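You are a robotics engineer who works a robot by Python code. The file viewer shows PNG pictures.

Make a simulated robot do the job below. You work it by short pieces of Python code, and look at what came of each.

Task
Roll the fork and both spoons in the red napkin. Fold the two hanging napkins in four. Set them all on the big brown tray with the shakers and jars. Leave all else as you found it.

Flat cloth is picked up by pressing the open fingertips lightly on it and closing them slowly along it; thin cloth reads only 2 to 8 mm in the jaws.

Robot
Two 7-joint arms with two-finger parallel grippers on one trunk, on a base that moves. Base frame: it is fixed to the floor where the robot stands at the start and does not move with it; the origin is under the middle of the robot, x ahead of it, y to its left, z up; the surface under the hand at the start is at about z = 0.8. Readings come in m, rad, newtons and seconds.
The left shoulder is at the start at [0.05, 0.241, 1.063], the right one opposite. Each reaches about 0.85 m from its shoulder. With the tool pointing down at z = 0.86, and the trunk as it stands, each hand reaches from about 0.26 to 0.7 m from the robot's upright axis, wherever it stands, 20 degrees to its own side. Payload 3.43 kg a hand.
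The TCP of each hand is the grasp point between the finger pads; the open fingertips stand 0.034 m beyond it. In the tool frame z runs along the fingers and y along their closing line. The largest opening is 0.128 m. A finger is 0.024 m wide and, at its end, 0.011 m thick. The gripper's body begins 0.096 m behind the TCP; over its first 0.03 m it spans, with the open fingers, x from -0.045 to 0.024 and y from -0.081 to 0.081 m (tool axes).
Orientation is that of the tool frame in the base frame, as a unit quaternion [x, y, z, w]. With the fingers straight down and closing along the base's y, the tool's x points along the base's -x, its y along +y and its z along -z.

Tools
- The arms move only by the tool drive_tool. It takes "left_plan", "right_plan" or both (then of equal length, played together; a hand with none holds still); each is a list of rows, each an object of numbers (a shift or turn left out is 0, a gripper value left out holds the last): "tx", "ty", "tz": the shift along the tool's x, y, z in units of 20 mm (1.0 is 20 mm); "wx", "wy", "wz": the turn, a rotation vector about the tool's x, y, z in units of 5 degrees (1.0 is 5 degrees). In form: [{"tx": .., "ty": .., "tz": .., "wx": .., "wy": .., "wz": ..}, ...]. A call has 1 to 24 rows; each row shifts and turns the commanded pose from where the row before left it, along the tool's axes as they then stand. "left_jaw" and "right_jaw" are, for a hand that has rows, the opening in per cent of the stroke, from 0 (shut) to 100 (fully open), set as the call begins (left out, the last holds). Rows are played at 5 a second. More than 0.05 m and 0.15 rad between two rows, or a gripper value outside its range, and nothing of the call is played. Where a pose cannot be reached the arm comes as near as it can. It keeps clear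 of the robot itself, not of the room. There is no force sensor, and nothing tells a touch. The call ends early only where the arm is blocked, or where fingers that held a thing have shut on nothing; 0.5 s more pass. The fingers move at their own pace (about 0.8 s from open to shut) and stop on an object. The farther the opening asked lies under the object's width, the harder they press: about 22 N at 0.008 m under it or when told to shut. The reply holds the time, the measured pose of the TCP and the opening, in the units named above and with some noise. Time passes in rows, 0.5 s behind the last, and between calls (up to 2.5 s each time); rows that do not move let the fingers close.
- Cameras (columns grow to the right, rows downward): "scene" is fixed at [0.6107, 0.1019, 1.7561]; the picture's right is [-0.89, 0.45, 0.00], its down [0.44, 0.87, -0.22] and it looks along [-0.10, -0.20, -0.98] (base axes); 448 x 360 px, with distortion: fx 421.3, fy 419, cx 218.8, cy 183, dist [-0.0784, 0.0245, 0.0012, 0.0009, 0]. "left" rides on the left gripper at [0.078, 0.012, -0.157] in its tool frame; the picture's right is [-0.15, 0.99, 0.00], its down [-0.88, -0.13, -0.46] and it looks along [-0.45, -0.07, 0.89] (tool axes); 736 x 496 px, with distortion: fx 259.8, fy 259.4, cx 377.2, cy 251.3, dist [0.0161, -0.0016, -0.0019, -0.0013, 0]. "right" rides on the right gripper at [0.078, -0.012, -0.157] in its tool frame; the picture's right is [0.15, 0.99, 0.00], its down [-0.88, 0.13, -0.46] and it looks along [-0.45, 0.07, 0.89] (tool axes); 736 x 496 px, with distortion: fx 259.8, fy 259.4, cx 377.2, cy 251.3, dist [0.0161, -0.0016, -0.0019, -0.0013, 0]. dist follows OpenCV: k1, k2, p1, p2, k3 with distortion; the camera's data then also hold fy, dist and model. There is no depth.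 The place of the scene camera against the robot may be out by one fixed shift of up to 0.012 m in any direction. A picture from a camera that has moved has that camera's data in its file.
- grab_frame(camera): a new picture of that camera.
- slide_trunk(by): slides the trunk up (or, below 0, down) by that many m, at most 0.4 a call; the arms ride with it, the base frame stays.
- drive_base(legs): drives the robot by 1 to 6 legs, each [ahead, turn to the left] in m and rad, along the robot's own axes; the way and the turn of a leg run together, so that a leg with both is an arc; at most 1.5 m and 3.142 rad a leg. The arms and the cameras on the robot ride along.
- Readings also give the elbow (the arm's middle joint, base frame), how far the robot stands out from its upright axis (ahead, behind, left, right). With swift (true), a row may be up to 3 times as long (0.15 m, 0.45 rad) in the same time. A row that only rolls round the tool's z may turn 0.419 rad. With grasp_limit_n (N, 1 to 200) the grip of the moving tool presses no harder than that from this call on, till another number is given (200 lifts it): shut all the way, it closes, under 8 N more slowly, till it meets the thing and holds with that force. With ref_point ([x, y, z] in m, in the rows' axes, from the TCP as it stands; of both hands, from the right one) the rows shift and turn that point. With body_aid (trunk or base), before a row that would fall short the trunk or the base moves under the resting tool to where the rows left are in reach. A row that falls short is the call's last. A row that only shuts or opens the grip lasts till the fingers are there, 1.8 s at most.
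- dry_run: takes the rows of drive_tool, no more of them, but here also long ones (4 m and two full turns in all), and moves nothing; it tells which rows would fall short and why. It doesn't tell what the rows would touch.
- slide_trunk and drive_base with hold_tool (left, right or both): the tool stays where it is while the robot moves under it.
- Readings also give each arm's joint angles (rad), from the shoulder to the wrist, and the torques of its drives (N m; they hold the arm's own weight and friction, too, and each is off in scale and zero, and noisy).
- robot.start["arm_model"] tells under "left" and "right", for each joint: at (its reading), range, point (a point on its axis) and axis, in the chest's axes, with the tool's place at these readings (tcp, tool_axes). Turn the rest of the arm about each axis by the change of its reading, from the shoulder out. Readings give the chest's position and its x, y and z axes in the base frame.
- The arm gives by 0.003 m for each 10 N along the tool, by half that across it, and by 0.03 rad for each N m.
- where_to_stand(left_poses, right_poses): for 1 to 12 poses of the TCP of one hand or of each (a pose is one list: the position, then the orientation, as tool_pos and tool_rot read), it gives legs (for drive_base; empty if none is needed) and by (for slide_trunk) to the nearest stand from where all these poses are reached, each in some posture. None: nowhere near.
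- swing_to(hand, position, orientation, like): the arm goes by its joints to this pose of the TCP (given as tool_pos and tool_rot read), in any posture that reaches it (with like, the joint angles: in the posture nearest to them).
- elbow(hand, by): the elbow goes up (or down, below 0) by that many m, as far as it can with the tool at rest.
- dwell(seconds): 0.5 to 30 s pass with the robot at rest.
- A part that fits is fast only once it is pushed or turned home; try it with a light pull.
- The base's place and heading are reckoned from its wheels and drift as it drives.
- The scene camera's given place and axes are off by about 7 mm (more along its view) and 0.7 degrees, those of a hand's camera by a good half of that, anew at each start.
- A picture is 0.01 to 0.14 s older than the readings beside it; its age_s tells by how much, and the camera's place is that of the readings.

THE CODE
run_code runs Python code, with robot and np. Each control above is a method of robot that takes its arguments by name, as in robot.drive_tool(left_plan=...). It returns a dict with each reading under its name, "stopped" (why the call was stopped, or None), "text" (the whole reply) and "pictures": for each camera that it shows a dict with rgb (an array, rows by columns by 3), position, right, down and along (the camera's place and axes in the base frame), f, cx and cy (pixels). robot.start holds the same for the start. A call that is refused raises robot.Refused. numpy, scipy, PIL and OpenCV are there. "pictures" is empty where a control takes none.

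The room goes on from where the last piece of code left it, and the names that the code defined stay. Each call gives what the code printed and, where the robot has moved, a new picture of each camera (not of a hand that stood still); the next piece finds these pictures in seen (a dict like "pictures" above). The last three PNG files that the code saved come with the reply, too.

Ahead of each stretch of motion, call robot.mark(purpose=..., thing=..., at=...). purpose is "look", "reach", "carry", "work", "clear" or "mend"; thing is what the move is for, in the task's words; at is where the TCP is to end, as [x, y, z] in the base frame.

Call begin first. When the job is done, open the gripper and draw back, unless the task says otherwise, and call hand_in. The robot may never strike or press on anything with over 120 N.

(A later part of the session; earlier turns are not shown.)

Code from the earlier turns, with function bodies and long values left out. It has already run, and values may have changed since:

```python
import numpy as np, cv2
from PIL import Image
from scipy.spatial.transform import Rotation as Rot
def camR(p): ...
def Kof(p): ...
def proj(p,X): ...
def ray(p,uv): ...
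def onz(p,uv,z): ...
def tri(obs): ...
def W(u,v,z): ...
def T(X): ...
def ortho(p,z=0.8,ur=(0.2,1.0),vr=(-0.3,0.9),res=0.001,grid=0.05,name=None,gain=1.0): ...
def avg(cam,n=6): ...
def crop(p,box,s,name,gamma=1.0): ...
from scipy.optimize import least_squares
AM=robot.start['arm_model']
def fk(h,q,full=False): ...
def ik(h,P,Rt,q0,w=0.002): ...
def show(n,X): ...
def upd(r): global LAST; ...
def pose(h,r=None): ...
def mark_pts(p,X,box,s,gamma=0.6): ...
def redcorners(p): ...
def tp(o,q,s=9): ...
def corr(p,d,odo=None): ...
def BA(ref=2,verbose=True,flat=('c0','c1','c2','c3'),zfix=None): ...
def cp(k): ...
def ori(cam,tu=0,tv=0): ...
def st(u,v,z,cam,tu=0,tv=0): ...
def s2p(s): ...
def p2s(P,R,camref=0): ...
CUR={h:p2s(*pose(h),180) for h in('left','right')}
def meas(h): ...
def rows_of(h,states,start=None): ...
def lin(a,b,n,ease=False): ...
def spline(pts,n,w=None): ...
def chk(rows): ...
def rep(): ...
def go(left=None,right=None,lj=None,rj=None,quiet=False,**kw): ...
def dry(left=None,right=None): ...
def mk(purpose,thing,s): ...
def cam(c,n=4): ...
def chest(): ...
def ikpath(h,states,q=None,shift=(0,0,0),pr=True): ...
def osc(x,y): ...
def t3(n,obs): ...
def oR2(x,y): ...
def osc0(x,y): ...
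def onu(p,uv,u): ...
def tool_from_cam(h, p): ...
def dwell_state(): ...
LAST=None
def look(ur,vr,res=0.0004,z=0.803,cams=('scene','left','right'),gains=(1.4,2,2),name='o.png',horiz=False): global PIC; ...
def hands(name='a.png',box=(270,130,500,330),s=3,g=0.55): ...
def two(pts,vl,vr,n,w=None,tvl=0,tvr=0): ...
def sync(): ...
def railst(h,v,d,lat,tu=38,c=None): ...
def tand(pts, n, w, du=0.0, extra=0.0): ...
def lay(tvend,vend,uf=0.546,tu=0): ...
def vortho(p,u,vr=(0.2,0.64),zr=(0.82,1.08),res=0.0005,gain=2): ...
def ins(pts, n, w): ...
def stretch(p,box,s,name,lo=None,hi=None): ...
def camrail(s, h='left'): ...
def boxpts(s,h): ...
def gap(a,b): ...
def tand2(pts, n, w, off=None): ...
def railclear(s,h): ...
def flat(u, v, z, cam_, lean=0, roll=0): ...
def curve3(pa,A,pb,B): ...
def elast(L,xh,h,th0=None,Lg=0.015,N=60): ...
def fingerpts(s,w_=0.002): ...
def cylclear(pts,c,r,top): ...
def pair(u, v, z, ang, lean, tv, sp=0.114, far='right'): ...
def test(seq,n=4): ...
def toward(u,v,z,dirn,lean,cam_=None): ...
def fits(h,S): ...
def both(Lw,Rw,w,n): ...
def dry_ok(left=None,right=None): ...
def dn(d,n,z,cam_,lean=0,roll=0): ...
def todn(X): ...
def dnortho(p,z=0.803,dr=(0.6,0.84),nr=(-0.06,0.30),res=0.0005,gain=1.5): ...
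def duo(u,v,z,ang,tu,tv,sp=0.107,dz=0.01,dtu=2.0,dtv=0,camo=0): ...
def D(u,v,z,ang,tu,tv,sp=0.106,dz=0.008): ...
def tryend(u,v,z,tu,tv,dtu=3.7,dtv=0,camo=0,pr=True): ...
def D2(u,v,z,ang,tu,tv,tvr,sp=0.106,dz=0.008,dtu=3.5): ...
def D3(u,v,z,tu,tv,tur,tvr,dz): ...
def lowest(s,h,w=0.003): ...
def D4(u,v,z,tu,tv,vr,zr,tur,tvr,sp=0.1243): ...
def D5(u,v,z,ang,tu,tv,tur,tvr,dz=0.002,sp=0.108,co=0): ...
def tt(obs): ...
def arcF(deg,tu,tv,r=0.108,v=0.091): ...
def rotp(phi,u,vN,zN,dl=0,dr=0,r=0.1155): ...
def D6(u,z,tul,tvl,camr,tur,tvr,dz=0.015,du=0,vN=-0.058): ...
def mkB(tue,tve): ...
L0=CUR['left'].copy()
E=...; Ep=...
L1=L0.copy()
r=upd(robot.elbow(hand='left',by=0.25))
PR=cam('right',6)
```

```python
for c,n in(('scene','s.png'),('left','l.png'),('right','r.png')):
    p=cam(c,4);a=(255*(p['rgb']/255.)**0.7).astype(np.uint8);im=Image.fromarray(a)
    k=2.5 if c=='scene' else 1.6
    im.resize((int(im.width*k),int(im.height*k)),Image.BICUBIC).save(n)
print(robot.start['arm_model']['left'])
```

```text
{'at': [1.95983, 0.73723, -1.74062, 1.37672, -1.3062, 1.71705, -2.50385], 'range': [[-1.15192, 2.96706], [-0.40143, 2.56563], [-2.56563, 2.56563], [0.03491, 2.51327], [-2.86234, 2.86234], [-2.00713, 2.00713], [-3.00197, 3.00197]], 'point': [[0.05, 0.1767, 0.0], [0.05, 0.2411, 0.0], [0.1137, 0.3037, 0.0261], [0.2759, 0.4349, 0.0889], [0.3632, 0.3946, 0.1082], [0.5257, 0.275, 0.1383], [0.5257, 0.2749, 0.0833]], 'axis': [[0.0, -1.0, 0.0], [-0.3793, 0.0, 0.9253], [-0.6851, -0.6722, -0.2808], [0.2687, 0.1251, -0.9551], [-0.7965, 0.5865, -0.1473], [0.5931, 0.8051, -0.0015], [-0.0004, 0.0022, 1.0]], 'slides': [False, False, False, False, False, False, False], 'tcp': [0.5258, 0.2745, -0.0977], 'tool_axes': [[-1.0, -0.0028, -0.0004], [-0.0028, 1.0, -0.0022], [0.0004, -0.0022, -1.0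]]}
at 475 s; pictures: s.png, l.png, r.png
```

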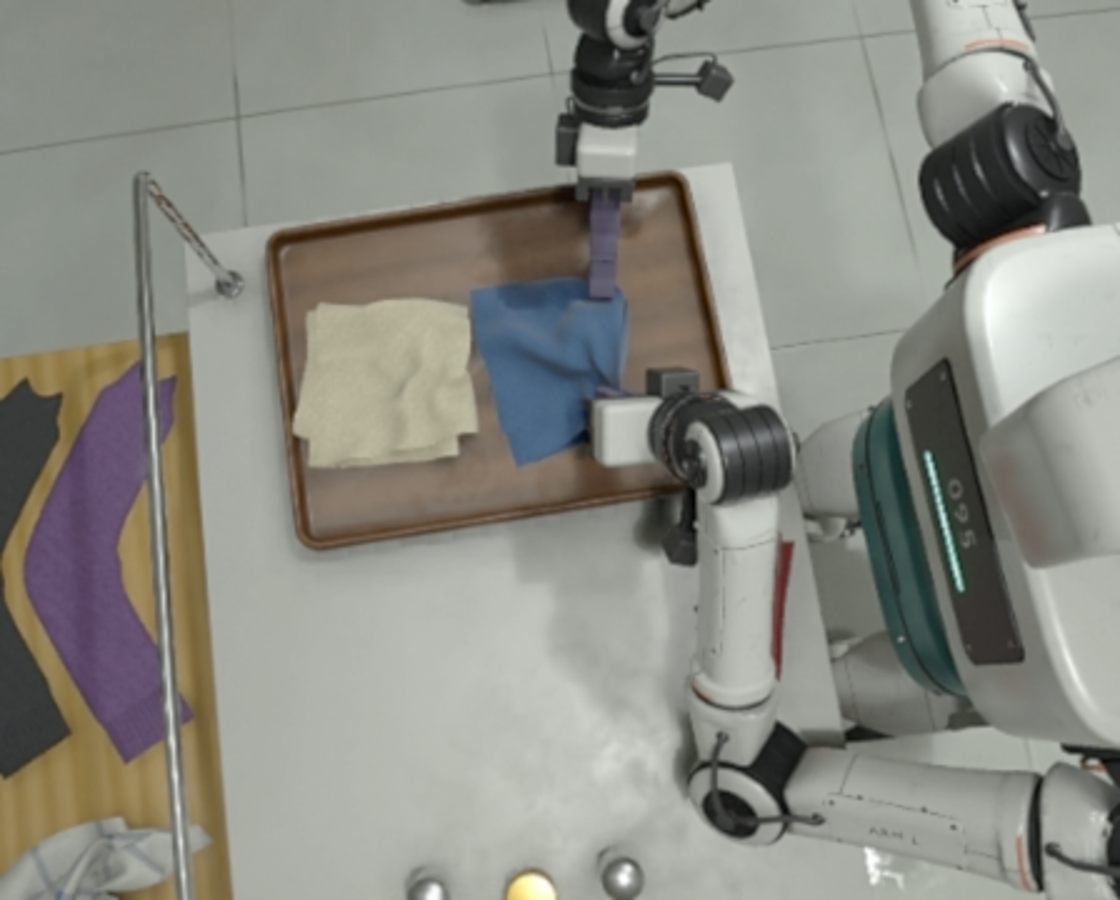

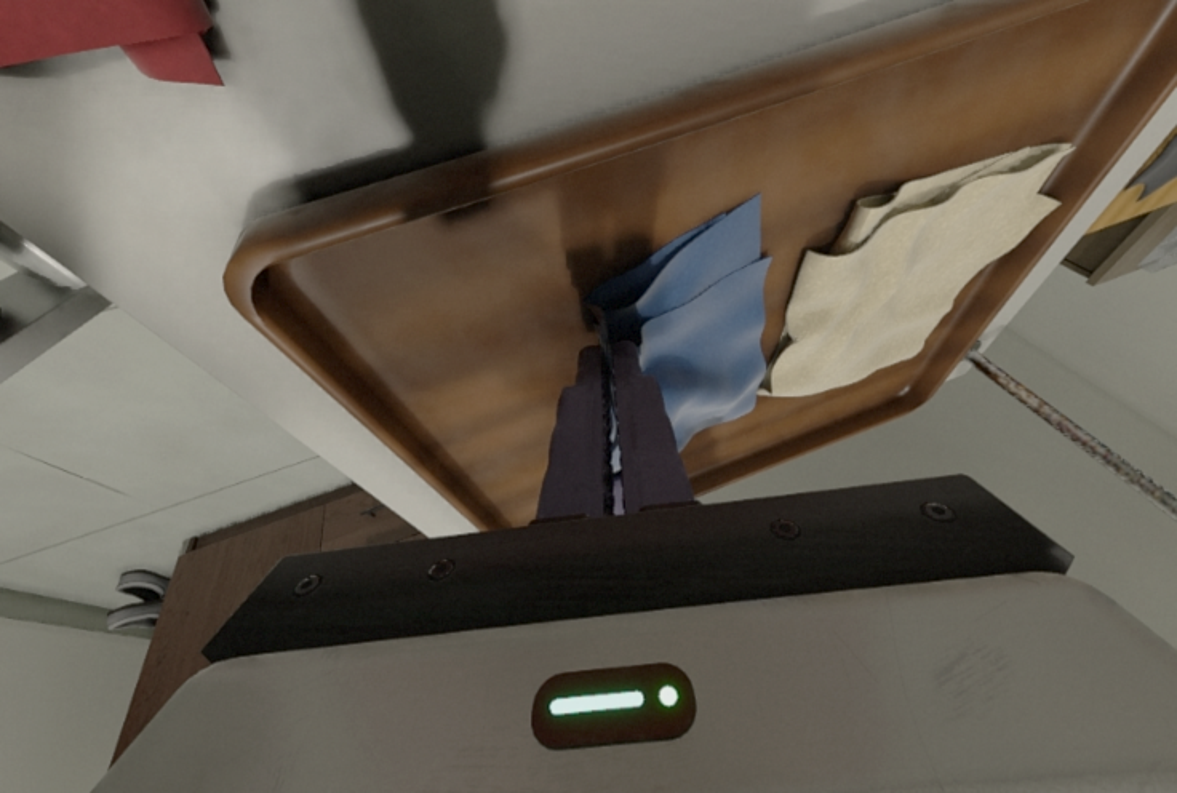

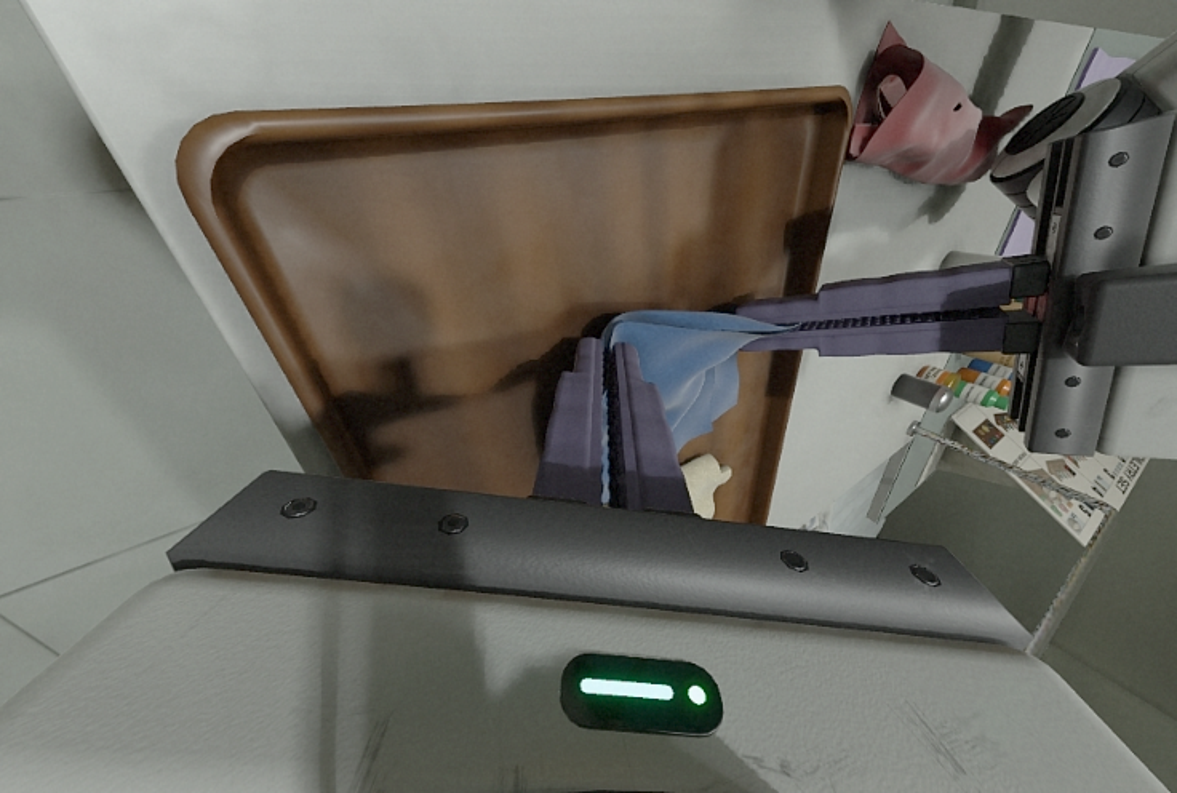

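```python
def elb(h,q):
    m=AM[h];p=np.array(m['point'][3],float)
    for i in(2,1,0):
        R=Rot.from_rotvec(np.array(m['axis'][i])/np.linalg.norm(m['axis'][i])*(q[i]-m['at'][i])).as_matrix();c=np.array(m['point'][i]);p=c+R@(p-c)
    c,Rc=chest();return T(c+Rc@p)
q0=np.array(LAST['left_joint angles']);print(elb('left',q0),T(np.array(LAST['left_elbow'])))
def manifold(h,s,q0,zs):
    c,Rc=chest();P,R=s2p(s);P=Rc.T@(P-c);Rt=Rc.T@R;q=q0.copy();out=[]
    for z in zs:
        def f(x):
            p,R_=fk(h,x);return np.r_[p-P,0.2*Rot.from_matrix(R_@Rt.T).as_rotvec(),0.5*(elb(h,x)[2]-z),1e-4*(x-q)]
        r=least_squares(f,q);q=r.x;out.append((z,q.copy(),elb(h,q),np.linalg.norm(r.fun[:7])))
    return out
for s in [CUR['left'],st(0.445,0.052,0.842,447,11,-27),st(0.433,0.06,0.872,440,5,-29),st(0.44,0.10,0.925,430,0,-26),st(0.44,0.05,0.825,440,20,-25),st(0.44,0.05,0.825,435,15,-25)]:
    print(s)
    for z,q,e,err in manifold('left',s,q0,[0.86,0.883,0.91,0.95,1.0,1.05,1.1,1.15,1.2]):
        print('   ',z,np.round(q,2),np.round(e,3),round(err,4))
```

```text
[0.39481014 0.3992664  0.88261601] [0.39470509 0.39964471 0.883     ]
[  0.461        0.05601754   0.836      450.          15.         -25.        ]
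    0.86 [ 0.78 -0.25 -0.97  1.91 -2.57  1.93  2.89] [0.37  0.381 0.86 ] 0.0
    0.883 [ 0.9  -0.17 -1.05  1.91 -2.44  1.85  3.01] [0.396 0.404 0.883] 0.0
    0.91 [ 1.02 -0.11 -1.13  1.91 -2.32  1.75  3.12] [0.418 0.422 0.91 ] 0.0
    0.95 [ 1.17 -0.05 -1.24  1.91 -2.19  1.62  3.23] [0.439 0.442 0.95 ] 0.0
    1.0 [ 1.35  0.   -1.38  1.91 -2.06  1.45  3.33] [0.455 0.456 1.   ] 0.0
    1.05 [ 1.52  0.03 -1.51  1.91 -1.96  1.29  3.4 ] [0.462 0.463 1.05 ] 0.0
    1.1 [ 1.69  0.03 -1.64  1.91 -1.86  1.13  3.47] [0.46  0.463 1.1  ] 0.0
    1.15 [ 1.87  0.   -1.77  1.91 -1.76  0.95  3.52] [0.449 0.456 1.15 ] 0.0
    1.2 [ 2.05 -0.05 -1.91  1.91 -1.65  0.76  3.55] [0.429 0.441 1.2  ] 0.0
[  0.445   0.052   0.842 447.     11.    -27.   ]
    0.86 [ 0.77 -0.25 -0.94  1.92 -2.5   1.94  2.88] [0.369 0.379 0.86 ] 0.0
    0.883 [ 0.9  -0.17 -1.02  1.92 -2.37  1.84  3.  ] [0.396 0.403 0.883] 0.0
    0.91 [ 1.02 -0.11 -1.11  1.92 -2.25  1.74  3.1 ] [0.418 0.423 0.91 ] 0.0
    0.95 [ 1.17 -0.04 -1.22  1.92 -2.12  1.6   3.2 ] [0.44  0.444 0.95 ] 0.0
    1.0 [ 1.35  0.01 -1.35  1.92 -2.    1.43  3.29] [0.455 0.459 1.   ] 0.0
    1.05 [ 1.52  0.04 -1.49  1.92 -1.9   1.26  3.35] [0.462 0.467 1.05 ] 0.0
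    1.1 [ 1.69  0.04 -1.62  1.92 -1.8   1.09  3.41] [0.46  0.468 1.1  ] 0.0
    1.15 [ 1.87  0.02 -1.75  1.92 -1.7   0.92  3.44] [0.45  0.462 1.15 ] 0.0
    1.2 [ 2.05 -0.02 -1.89  1.92 -1.58  0.72  3.46] [0.43  0.448 1.2  ] 0.0
[  0.433   0.06    0.872 440.      5.    -29.   ]
    0.86 [ 0.73 -0.35 -0.79  1.92 -2.48  2.08  2.72] [0.357 0.353 0.86 ] 0.0
    0.883 [ 0.88 -0.22 -0.89  1.92 -2.28  1.94  2.88] [0.392 0.39  0.883] 0.0
    0.91 [ 1.01 -0.13 -0.98  1.92 -2.14  1.82  2.98] [0.417 0.418 0.91 ] 0.0
    0.95 [ 1.17 -0.04 -1.1   1.92 -2.    1.65  3.07] [0.44  0.446 0.95 ] 0.0
    1.0 [ 1.34  0.04 -1.24  1.92 -1.87  1.46  3.14] [0.455 0.468 1.   ] 0.0
    1.05 [ 1.52  0.09 -1.38  1.92 -1.76  1.29  3.19] [0.461 0.482 1.05 ] 0.0
    1.1 [ 1.69  0.11 -1.52  1.92 -1.65  1.11  3.21] [0.459 0.488 1.1  ] 0.0
    1.15 [ 1.86  0.1  -1.67  1.92 -1.53  0.93  3.22] [0.449 0.486 1.15 ] 0.0
    1.2 [ 2.04  0.07 -1.82  1.92 -1.38  0.75  3.19] [0.43  0.476 1.2  ] 0.0
[  0.44    0.1     0.925 430.      0.    -26.   ]
    0.86 [ 0.75 -0.55 -0.51  1.9  -2.61  2.4   2.39] [0.345 0.302 0.885] 0.0143
    0.883 [ 0.77 -0.56 -0.51  1.88 -2.62  2.41  2.39] [0.347 0.299 0.89 ] 0.0042
    0.91 [ 0.6  -0.85 -0.37  1.87 -3.24  2.48  1.9 ] [0.286 0.232 0.91 ] 0.0
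    0.95 [ 0.45 -1.1  -0.3   1.87 -3.74  2.39  1.5 ] [0.235 0.19  0.95 ] 0.0
    1.0 [ 0.26 -1.32 -0.3   1.87 -4.06  2.23  1.26] [0.196 0.166 1.   ] 0.0
    1.05 [-0.36 -1.5  -0.76  1.87 -4.27  2.06  1.14] [0.17  0.157 1.05 ] 0.0
    1.1 [ 0.69 -1.7   0.43  1.87 -4.43  1.88  1.07] [0.153 0.158 1.1  ] 0.0
    1.15 [ 0.4  -1.87  0.28  1.87 -4.57  1.71  1.03] [0.144 0.168 1.15 ] 0.0
    1.2 [ 0.26 -2.04  0.3   1.87 -4.7   1.52  1.02] [0.143 0.188 1.2  ] 0.0
[  0.44    0.05    0.825 440.     20.    -25.   ]
    0.86 [ 0.8  -0.2  -1.12  1.99 -2.62  1.88  2.83] [0.374 0.392 0.86 ] 0.0
    0.883 [ 0.91 -0.15 -1.18  1.99 -2.51  1.81  2.94] [0.397 0.407 0.883] 0.0
    0.91 [ 1.03 -0.11 -1.25  1.99 -2.42  1.73  3.04] [0.417 0.42  0.91 ] 0.0
    0.95 [ 1.18 -0.07 -1.35  1.99 -2.3   1.62  3.16] [0.439 0.434 0.95 ] 0.0
    1.0 [ 1.36 -0.04 -1.46  1.99 -2.19  1.47  3.27] [0.455 0.443 1.   ] 0.0
    1.05 [ 1.53 -0.03 -1.57  1.99 -2.1   1.33  3.37] [0.461 0.446 1.05 ] 0.0
    1.1 [ 1.7  -0.04 -1.68  1.99 -2.02  1.17  3.45] [0.459 0.443 1.1  ] 0.0
    1.15 [ 1.87 -0.07 -1.79  1.99 -1.94  1.01  3.54] [0.448 0.434 1.15 ] 0.0
    1.2 [ 2.06 -0.12 -1.91  1.99 -1.87  0.82  3.62] [0.426 0.418 1.2  ] 0.0
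[  0.44    0.05    0.825 435.     15.    -25.   ]
    0.86 [ 0.79 -0.22 -1.05  1.94 -2.55  1.9   2.72] [0.372 0.387 0.86 ] 0.0
    0.883 [ 0.9  -0.16 -1.12  1.94 -2.44  1.82  2.83] [0.397 0.405 0.883] 0.0
    0.91 [ 1.02 -0.11 -1.2   1.94 -2.33  1.73  2.93] [0.418 0.421 0.91 ] 0.0
    0.95 [ 1.18 -0.06 -1.3   1.94 -2.21  1.6   3.04] [0.439 0.436 0.95 ] 0.0
    1.0 [ 1.36 -0.02 -1.43  1.94 -2.09  1.44  3.14] [0.455 0.448 1.   ] 0.0
    1.05 [ 1.53 -0.01 -1.55  1.94 -1.99  1.29  3.22] [0.461 0.452 1.05 ] 0.0
    1.1 [ 1.7  -0.01 -1.67  1.94 -1.91  1.12  3.29] [0.459 0.451 1.1  ] 0.0
    1.15 [ 1.87 -0.04 -1.79  1.94 -1.82  0.95  3.35] [0.449 0.442 1.15 ] 0.0
    1.2 [ 2.05 -0.09 -1.91  1.94 -1.72  0.76  3.4 ] [0.427 0.426 1.2  ] 0.0
at 475 s; pictures: none, as the robot has not moved
```

```python
A=st(0.451,0.049,0.836,428,14,-25)
Lp=lin(CUR['left'],A,5)
if dry_ok(left=Lp):
    mk('carry','blue napkin',A)
    go(left=Lp)
    print(T(np.array(LAST['left_elbow'])),LAST['left_joint angles'],LAST['left_joint torques'])
    r=upd(robot.elbow(hand='left',by=0.1));print(r['text'][:300])
    print(T(np.array(LAST['left_elbow'])),LAST['left_joint angles'],LAST['left_joint torques']);rep()
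```

```text
every row is in reach
left at [0.4503 0.0469 0.8362] [428.   13.9 -25.1] err mm [-0.7 -2.1  0.2] [ 0.  -0.1 -0.1] w 0.0036 q [0.972, -0.161, -1.107, 1.895, -2.36, 1.792, 2.719]
right at [ 0.4466 -0.0564  0.8374] [164.8   6.1  33.2] err mm [0.6 1.6 1.4] [-0.2  0.1  0.2] w 0.0036 q [2.042, 1.735, -2.0, 2.171, -1.129, 1.295, -2.482]
[0.40827201 0.40634833 0.9       ] [0.972, -0.161, -1.107, 1.895, -2.36, 1.792, 2.719] [6.9, -3.3, 7.12, 0.15, -0.22, 0.11, -0.05]
time_s: 477.6
left_tool_pos: [0.4387, -0.0841, 0.8666]
left_tool_rot: [0.892, 0.379, -0.062, 0.238]
left_width: 0.0036
left_joint angles: [1.353, -0.03, -1.379, 1.895, -2.058, 1.457, 2.965]
left_joint torques: [6.89, -0.99, 9.08, -0.93, -0.14, 0.2, -0.02]
left_elbow: [0.574, 0.277, 1.001]
right_tool
[0.4548889 0.4464091 1.001    ] [1.353, -0.03, -1.379, 1.895, -2.058, 1.457, 2.965] [6.89, -0.99, 9.08, -0.93, -0.14, 0.2, -0.02]
left at [0.4499 0.0466 0.8367] [427.8  13.9 -25.1] err mm [-1.1 -2.4  0.7] [-0.2 -0.1 -0.1] w 0.0036 q [1.353, -0.03, -1.379, 1.895, -2.058, 1.457, 2.965]
right at [ 0.4467 -0.0565  0.8374] [164.8   6.1  33.2] err mm [0.7 1.5 1.4] [-0.2  0.1  0.2] w 0.0036 q [2.04, 1.735, -2.002, 2.171, -1.131, 1.293, -2.484]
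at 478 s; pictures: scene, left
```

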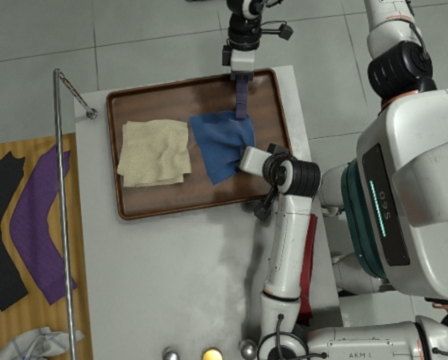

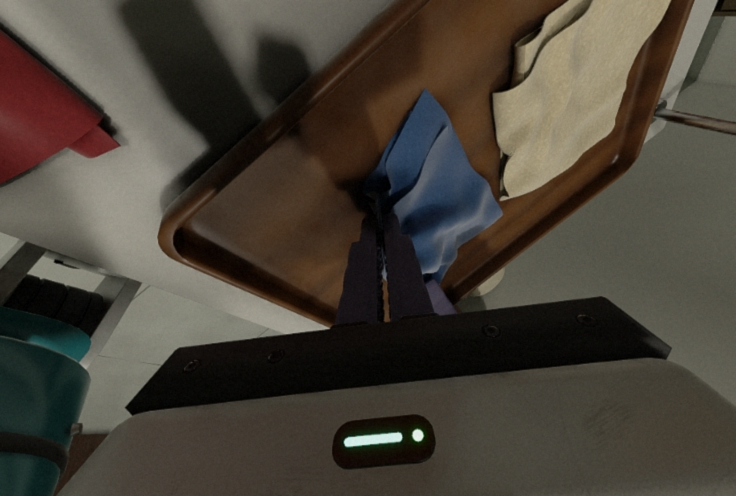

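```python
look((0.33,0.62),(-0.17,0.17),res=0.0005,z=0.808,horiz=True)
hands('a.png',box=(250,70,540,340),s=3)
```

```text
at 478 s; pictures: a.png
```

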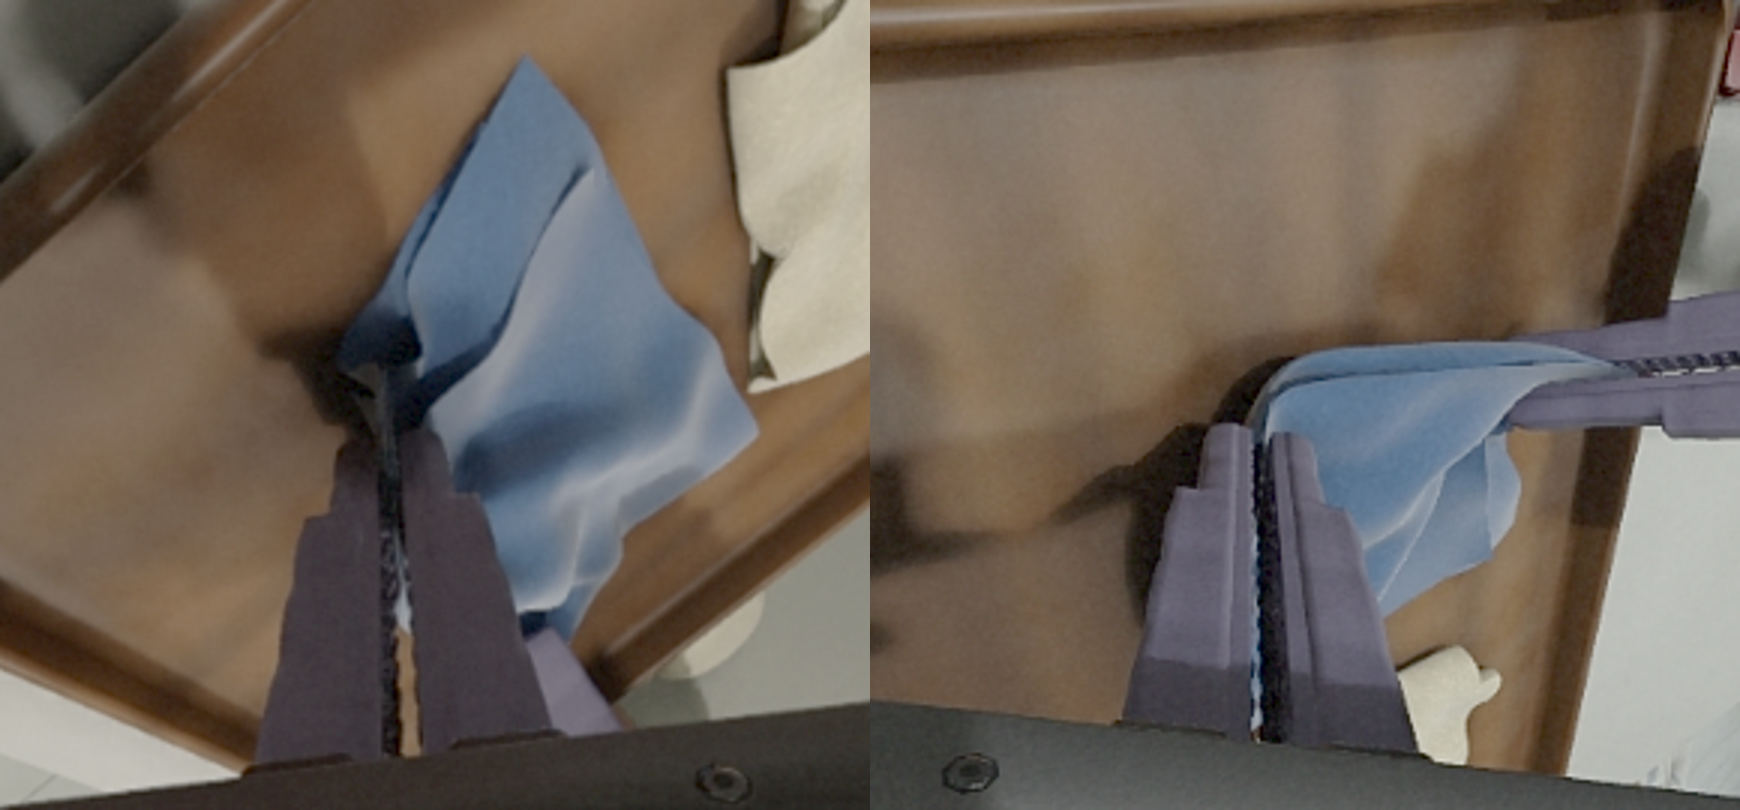

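```python
B=st(0.437,0.044,0.823,424,19,-25)
Lp=lin(CUR['left'],B,4)
C1=st(0.420,0.046,0.829,422,13,-26);C2=st(0.412,0.052,0.850,420,5,-27);C3=st(0.45,0.11,0.925,415,0,-22)
allp=Lp+spline([B,C1,C2,C3],9,[1,1,1.6])
ok=dry_ok(left=allp)
print(min(gap(s,CUR['right']) for s in allp))
ikpath('left',allp[::2])
```

```text
every row is in reach
0.04957901799073181
[  0.448   0.048   0.833 427.     15.25  -25.   ] [ 1.35 -0.03 -1.4   1.92 -2.09  1.46  2.97] 0.0 0.0
[  0.44    0.045   0.826 425.     17.75  -25.   ] [ 1.33 -0.05 -1.43  1.95 -2.16  1.48  2.97] 0.0 0.0
[  0.429   0.044   0.824 423.2    16.826 -25.4  ] [ 1.33 -0.05 -1.43  1.97 -2.16  1.48  2.97] 0.0 0.0
[  0.418   0.047   0.831 421.613  11.439 -26.232] [ 1.31 -0.04 -1.38  1.97 -2.07  1.47  2.92] 0.0 0.0
[  0.412   0.052   0.85  420.      5.    -27.   ] [ 1.31 -0.01 -1.3   1.94 -1.93  1.48  2.86] 0.0 0.0
[  0.422   0.072   0.881 417.784   1.595 -25.633] [ 1.36  0.02 -1.2   1.9  -1.79  1.55  2.77] 0.0 0.0
[  0.45    0.11    0.925 415.      0.    -22.   ] [ 1.45  0.06 -1.09  1.81 -1.63  1.67  2.63] 0.0 0.0
at 478 s; pictures: scene
```

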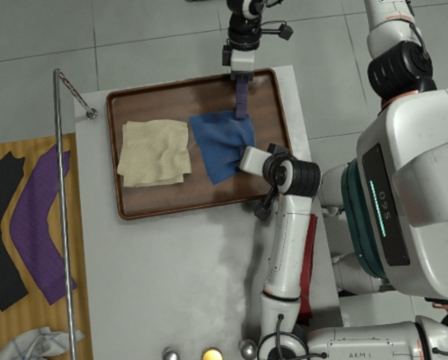

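```python
mk('carry','blue napkin',B)
go(left=Lp)
print(T(np.array(LAST['left_elbow'])))
hands('a.png',box=(250,70,540,340),s=3)
```

```text
left at [0.4361 0.0425 0.8244] [424.2  19.  -25.1] err mm [-0.9 -1.5  1.4] [ 0.2 -0.  -0.1] w 0.0036 q [1.309, -0.068, -1.429, 1.965, -2.208, 1.508, 2.969]
right at [ 0.4464 -0.0576  0.8369] [165.    5.8  32.9] err mm [0.4 0.4 0.9] [-0.  -0.2 -0.1] w 0.003 q [2.04, 1.731, -2.0, 2.169, -1.133, 1.3, -2.478]
[0.45051735 0.4343721  0.987     ]
at 479 s; pictures: scene, left, a.png
```

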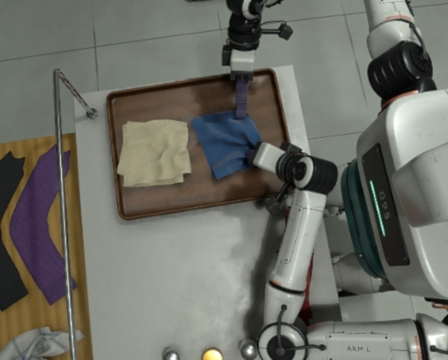

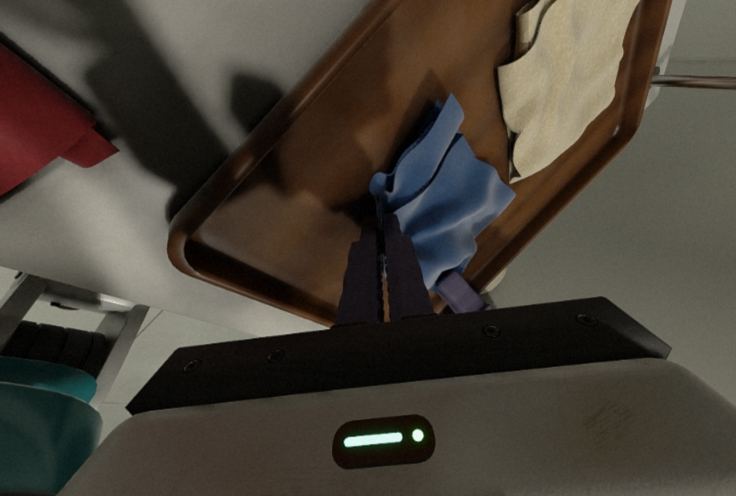

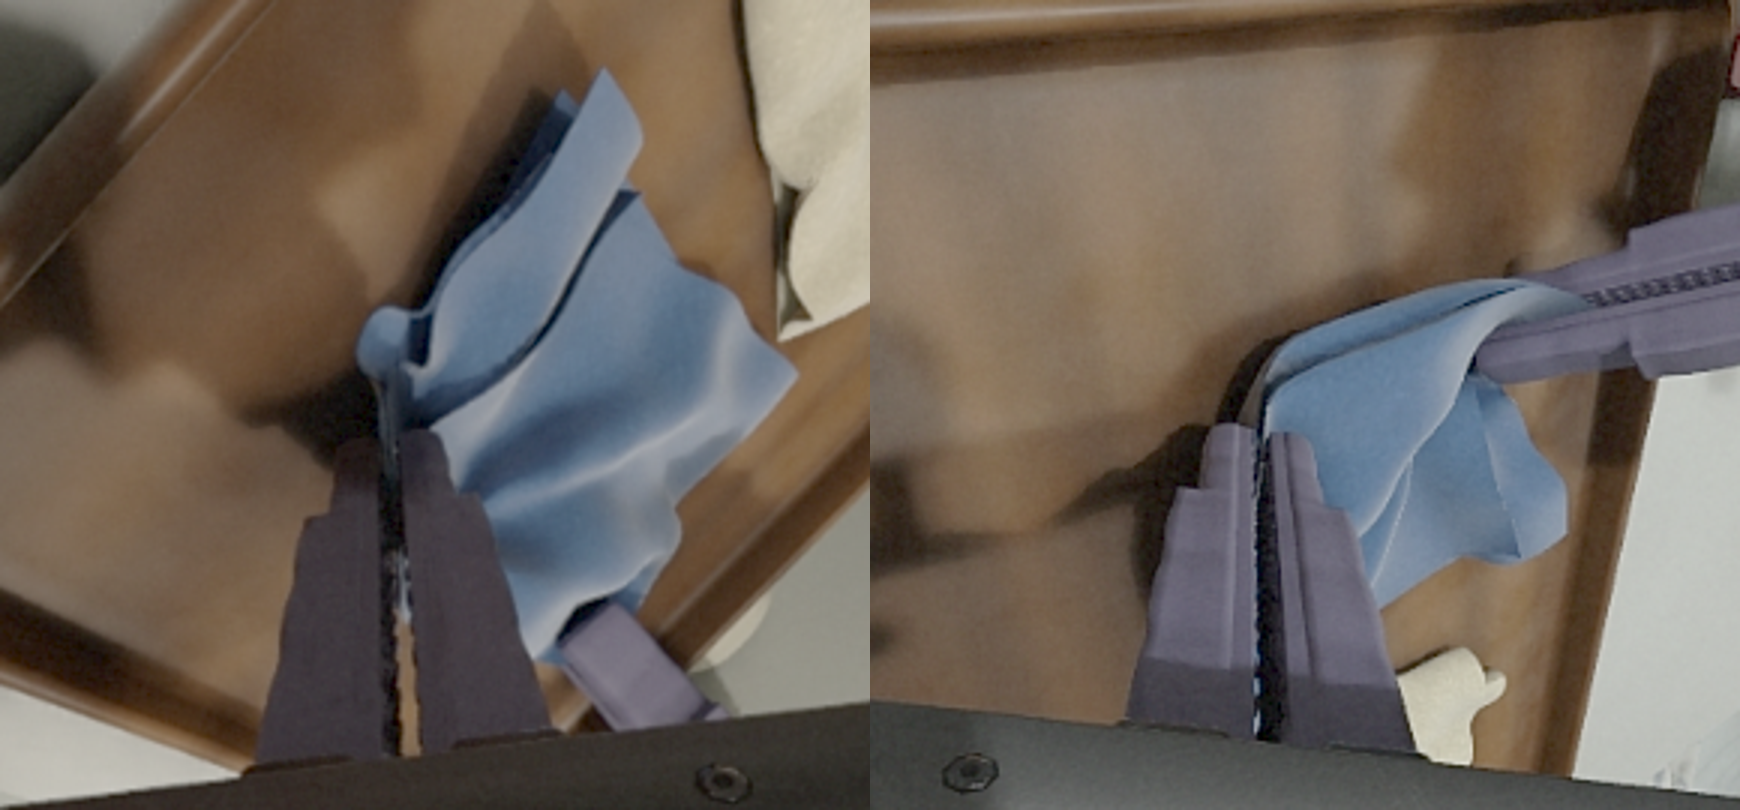

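```python
mk('clear','blue napkin',C3)
go(left=[CUR['left']]*2,lj=16,quiet=True)
Lp=spline([CUR['left'],C1,C2,C3],9,[1,1,1.6])
go(left=Lp)
print(T(np.array(LAST['left_elbow'])))
hands('a.png',box=(230,100,560,360),s=2)
look((0.33,0.62),(-0.17,0.17),res=0.0006,z=0.808,horiz=True,name='o2.png')
```

```text
left at [0.449  0.1092 0.9267] [414.5  -0.1 -21.9] err mm [-1.  -0.8  1.7] [-0.5 -0.1  0.1] w 0.0156 q [1.41, 0.038, -1.051, 1.808, -1.662, 1.723, 2.625]
right at [ 0.4465 -0.058   0.8367] [165.    5.9  32.8] err mm [0.5 0.  0.7] [-0.  -0.1 -0.2] w 0.0029 q [2.039, 1.731, -2.002, 2.169, -1.136, 1.297, -2.48]
[0.45952255 0.47014788 1.025     ]
at 482 s; pictures: scene, left, a.png, o2.png
```

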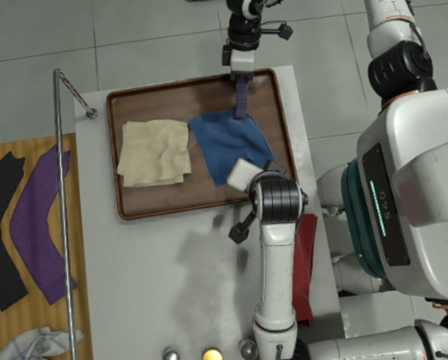

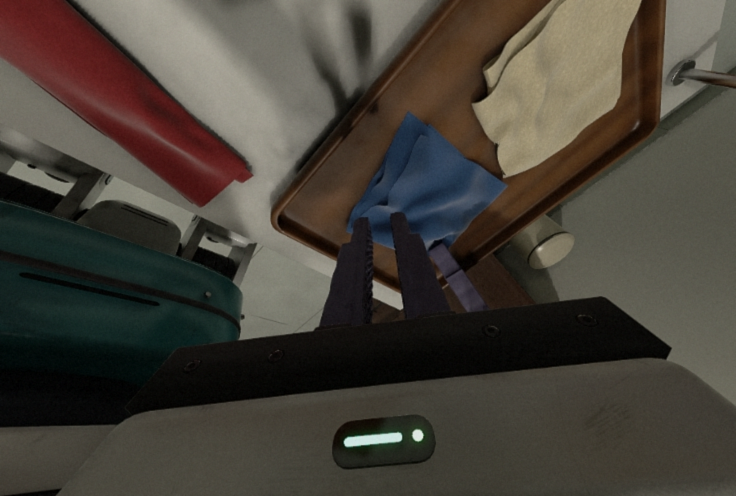

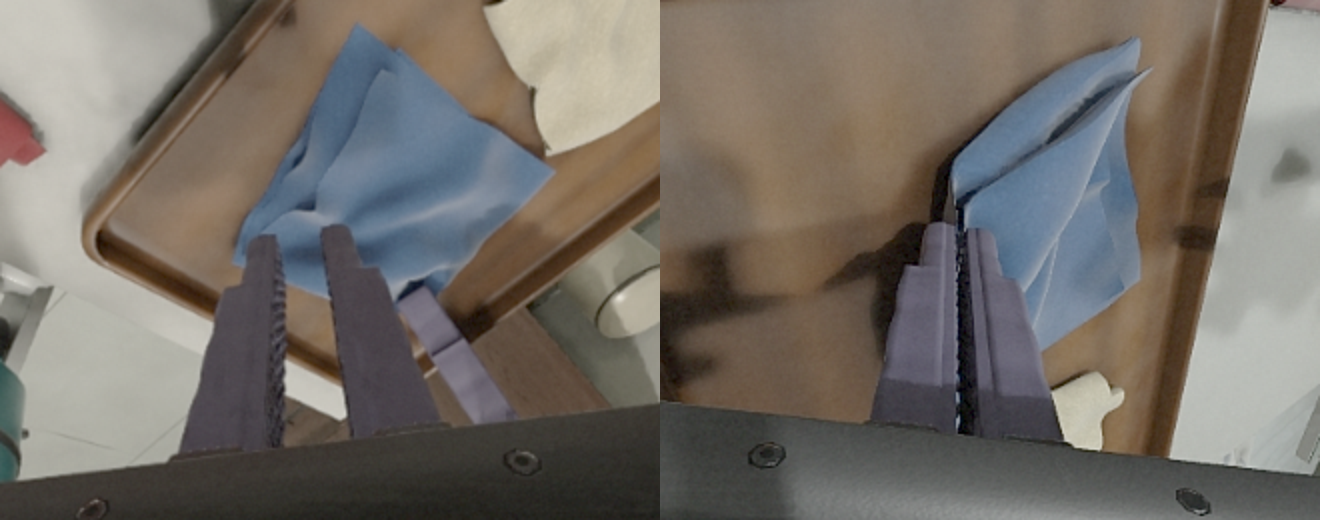

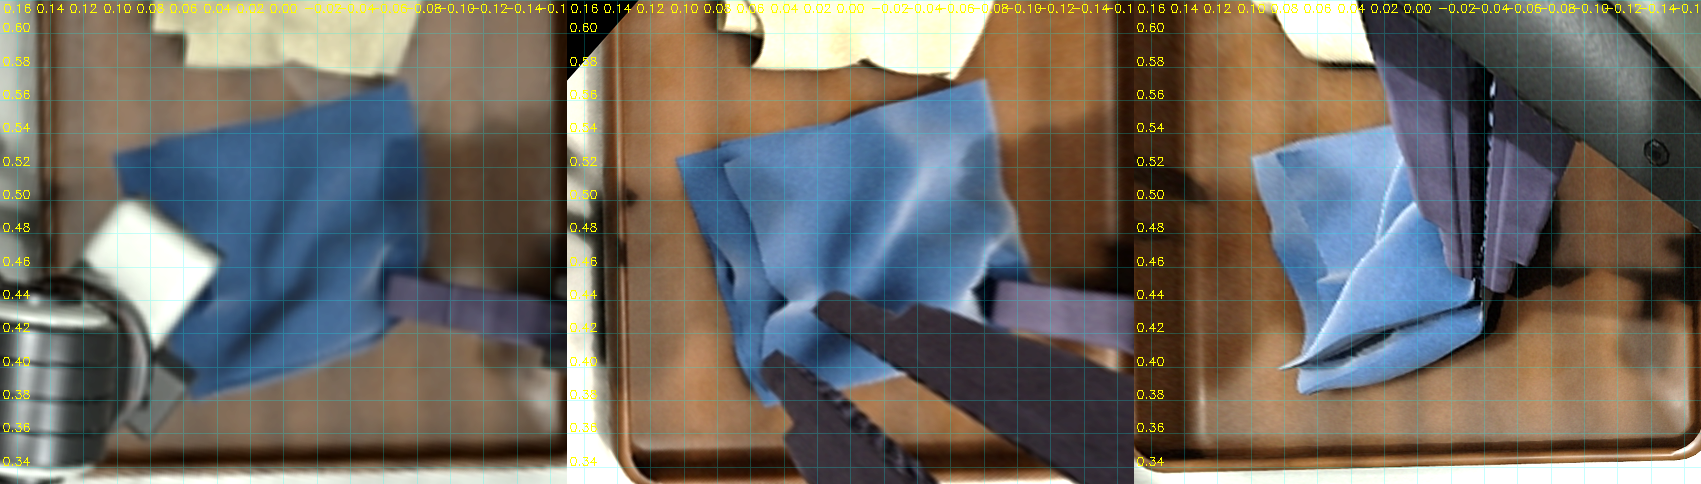

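```python
R1=st(0.444,-0.073,0.845,165,6,33);R2=st(0.441,-0.098,0.866,167,5,31);R3=st(0.44,-0.115,0.915,175,3,22)
Rp=spline([CUR['right'],R1,R2,R3],8,[1,1.1,1.4])
if dry_ok(right=Rp):
    mk('clear','blue napkin',R3)
    go(right=[CUR['right']]*2,rj=15,quiet=True)
    go(right=Rp)
    hands('a.png',box=(230,100,560,360),s=2)
    look((0.33,0.62),(-0.17,0.17),res=0.0006,z=0.808,horiz=True,name='o2.png')
```

```text
every row is in reach
left at [0.4488 0.1088 0.9264] [414.6  -0.  -22. ] err mm [-1.2 -1.2  1.4] [-0.4 -0.   0. ] w 0.0156 q [1.414, 0.035, -1.049, 1.806, -1.66, 1.724, 2.628]
right at [ 0.4413 -0.1149  0.9146] [174.8   3.2  22.2] err mm [ 1.3  0.1 -0.4] [-0.2  0.2  0.2] w 0.0149 q [2.154, 1.658, -1.768, 2.068, -1.101, 1.695, -2.515]
at 486 s; pictures: scene, right, a.png, o2.png
```

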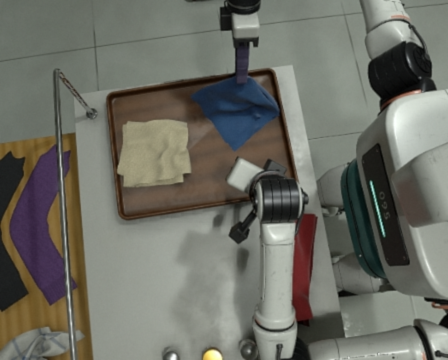

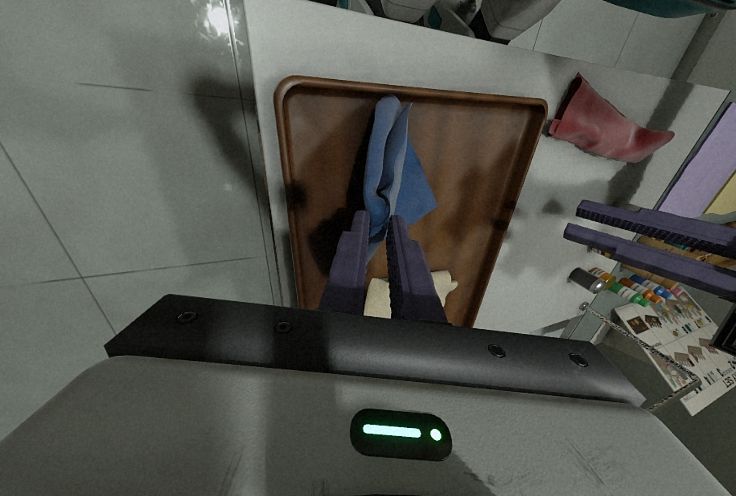

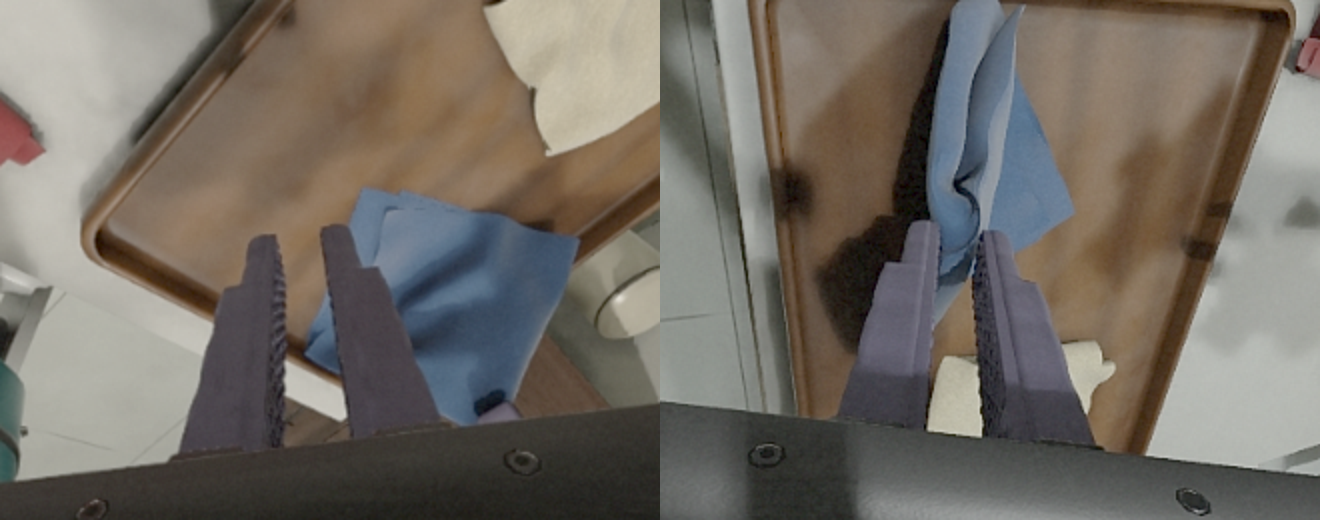

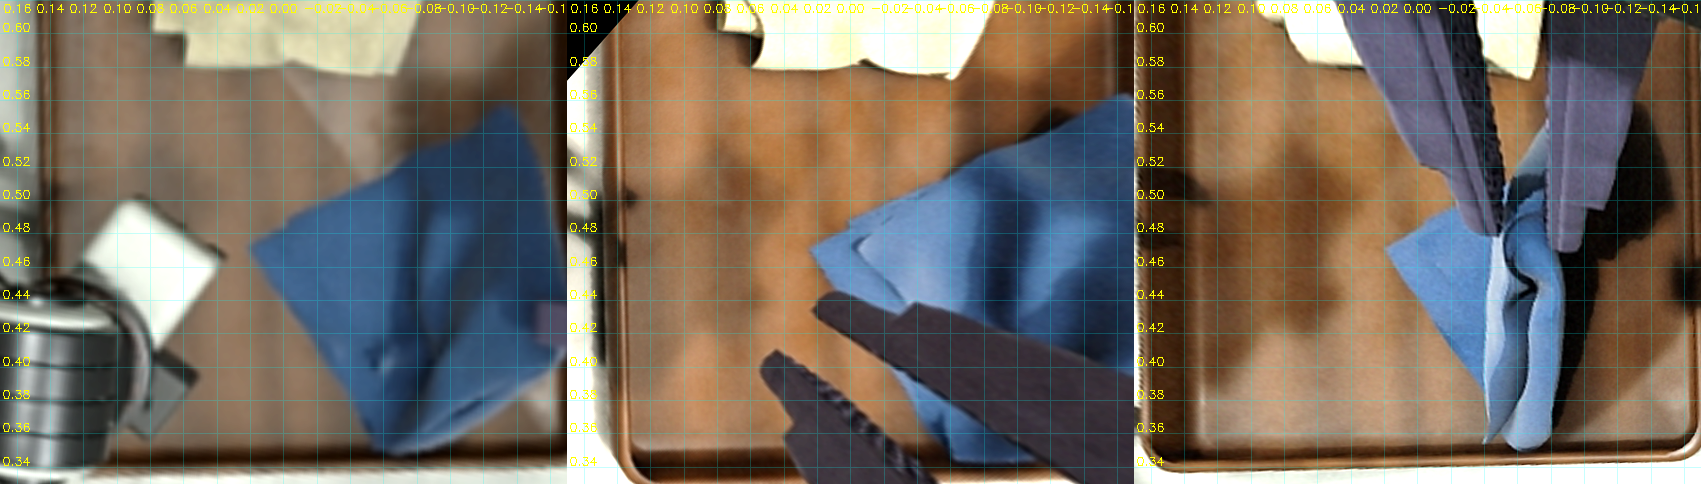

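```python
PIC={c:cam(c,6) for c in('scene','left','right')}
crop(PIC['scene'],(170,50,300,170),8,'s.png',0.7)
crop(PIC['left'],(360,170,540,340),6,'l.png',0.55)
crop(PIC['right'],(320,80,470,300),5,'r.png',0.55)
```

```text
at 486 s; pictures: s.png, l.png, r.png
```

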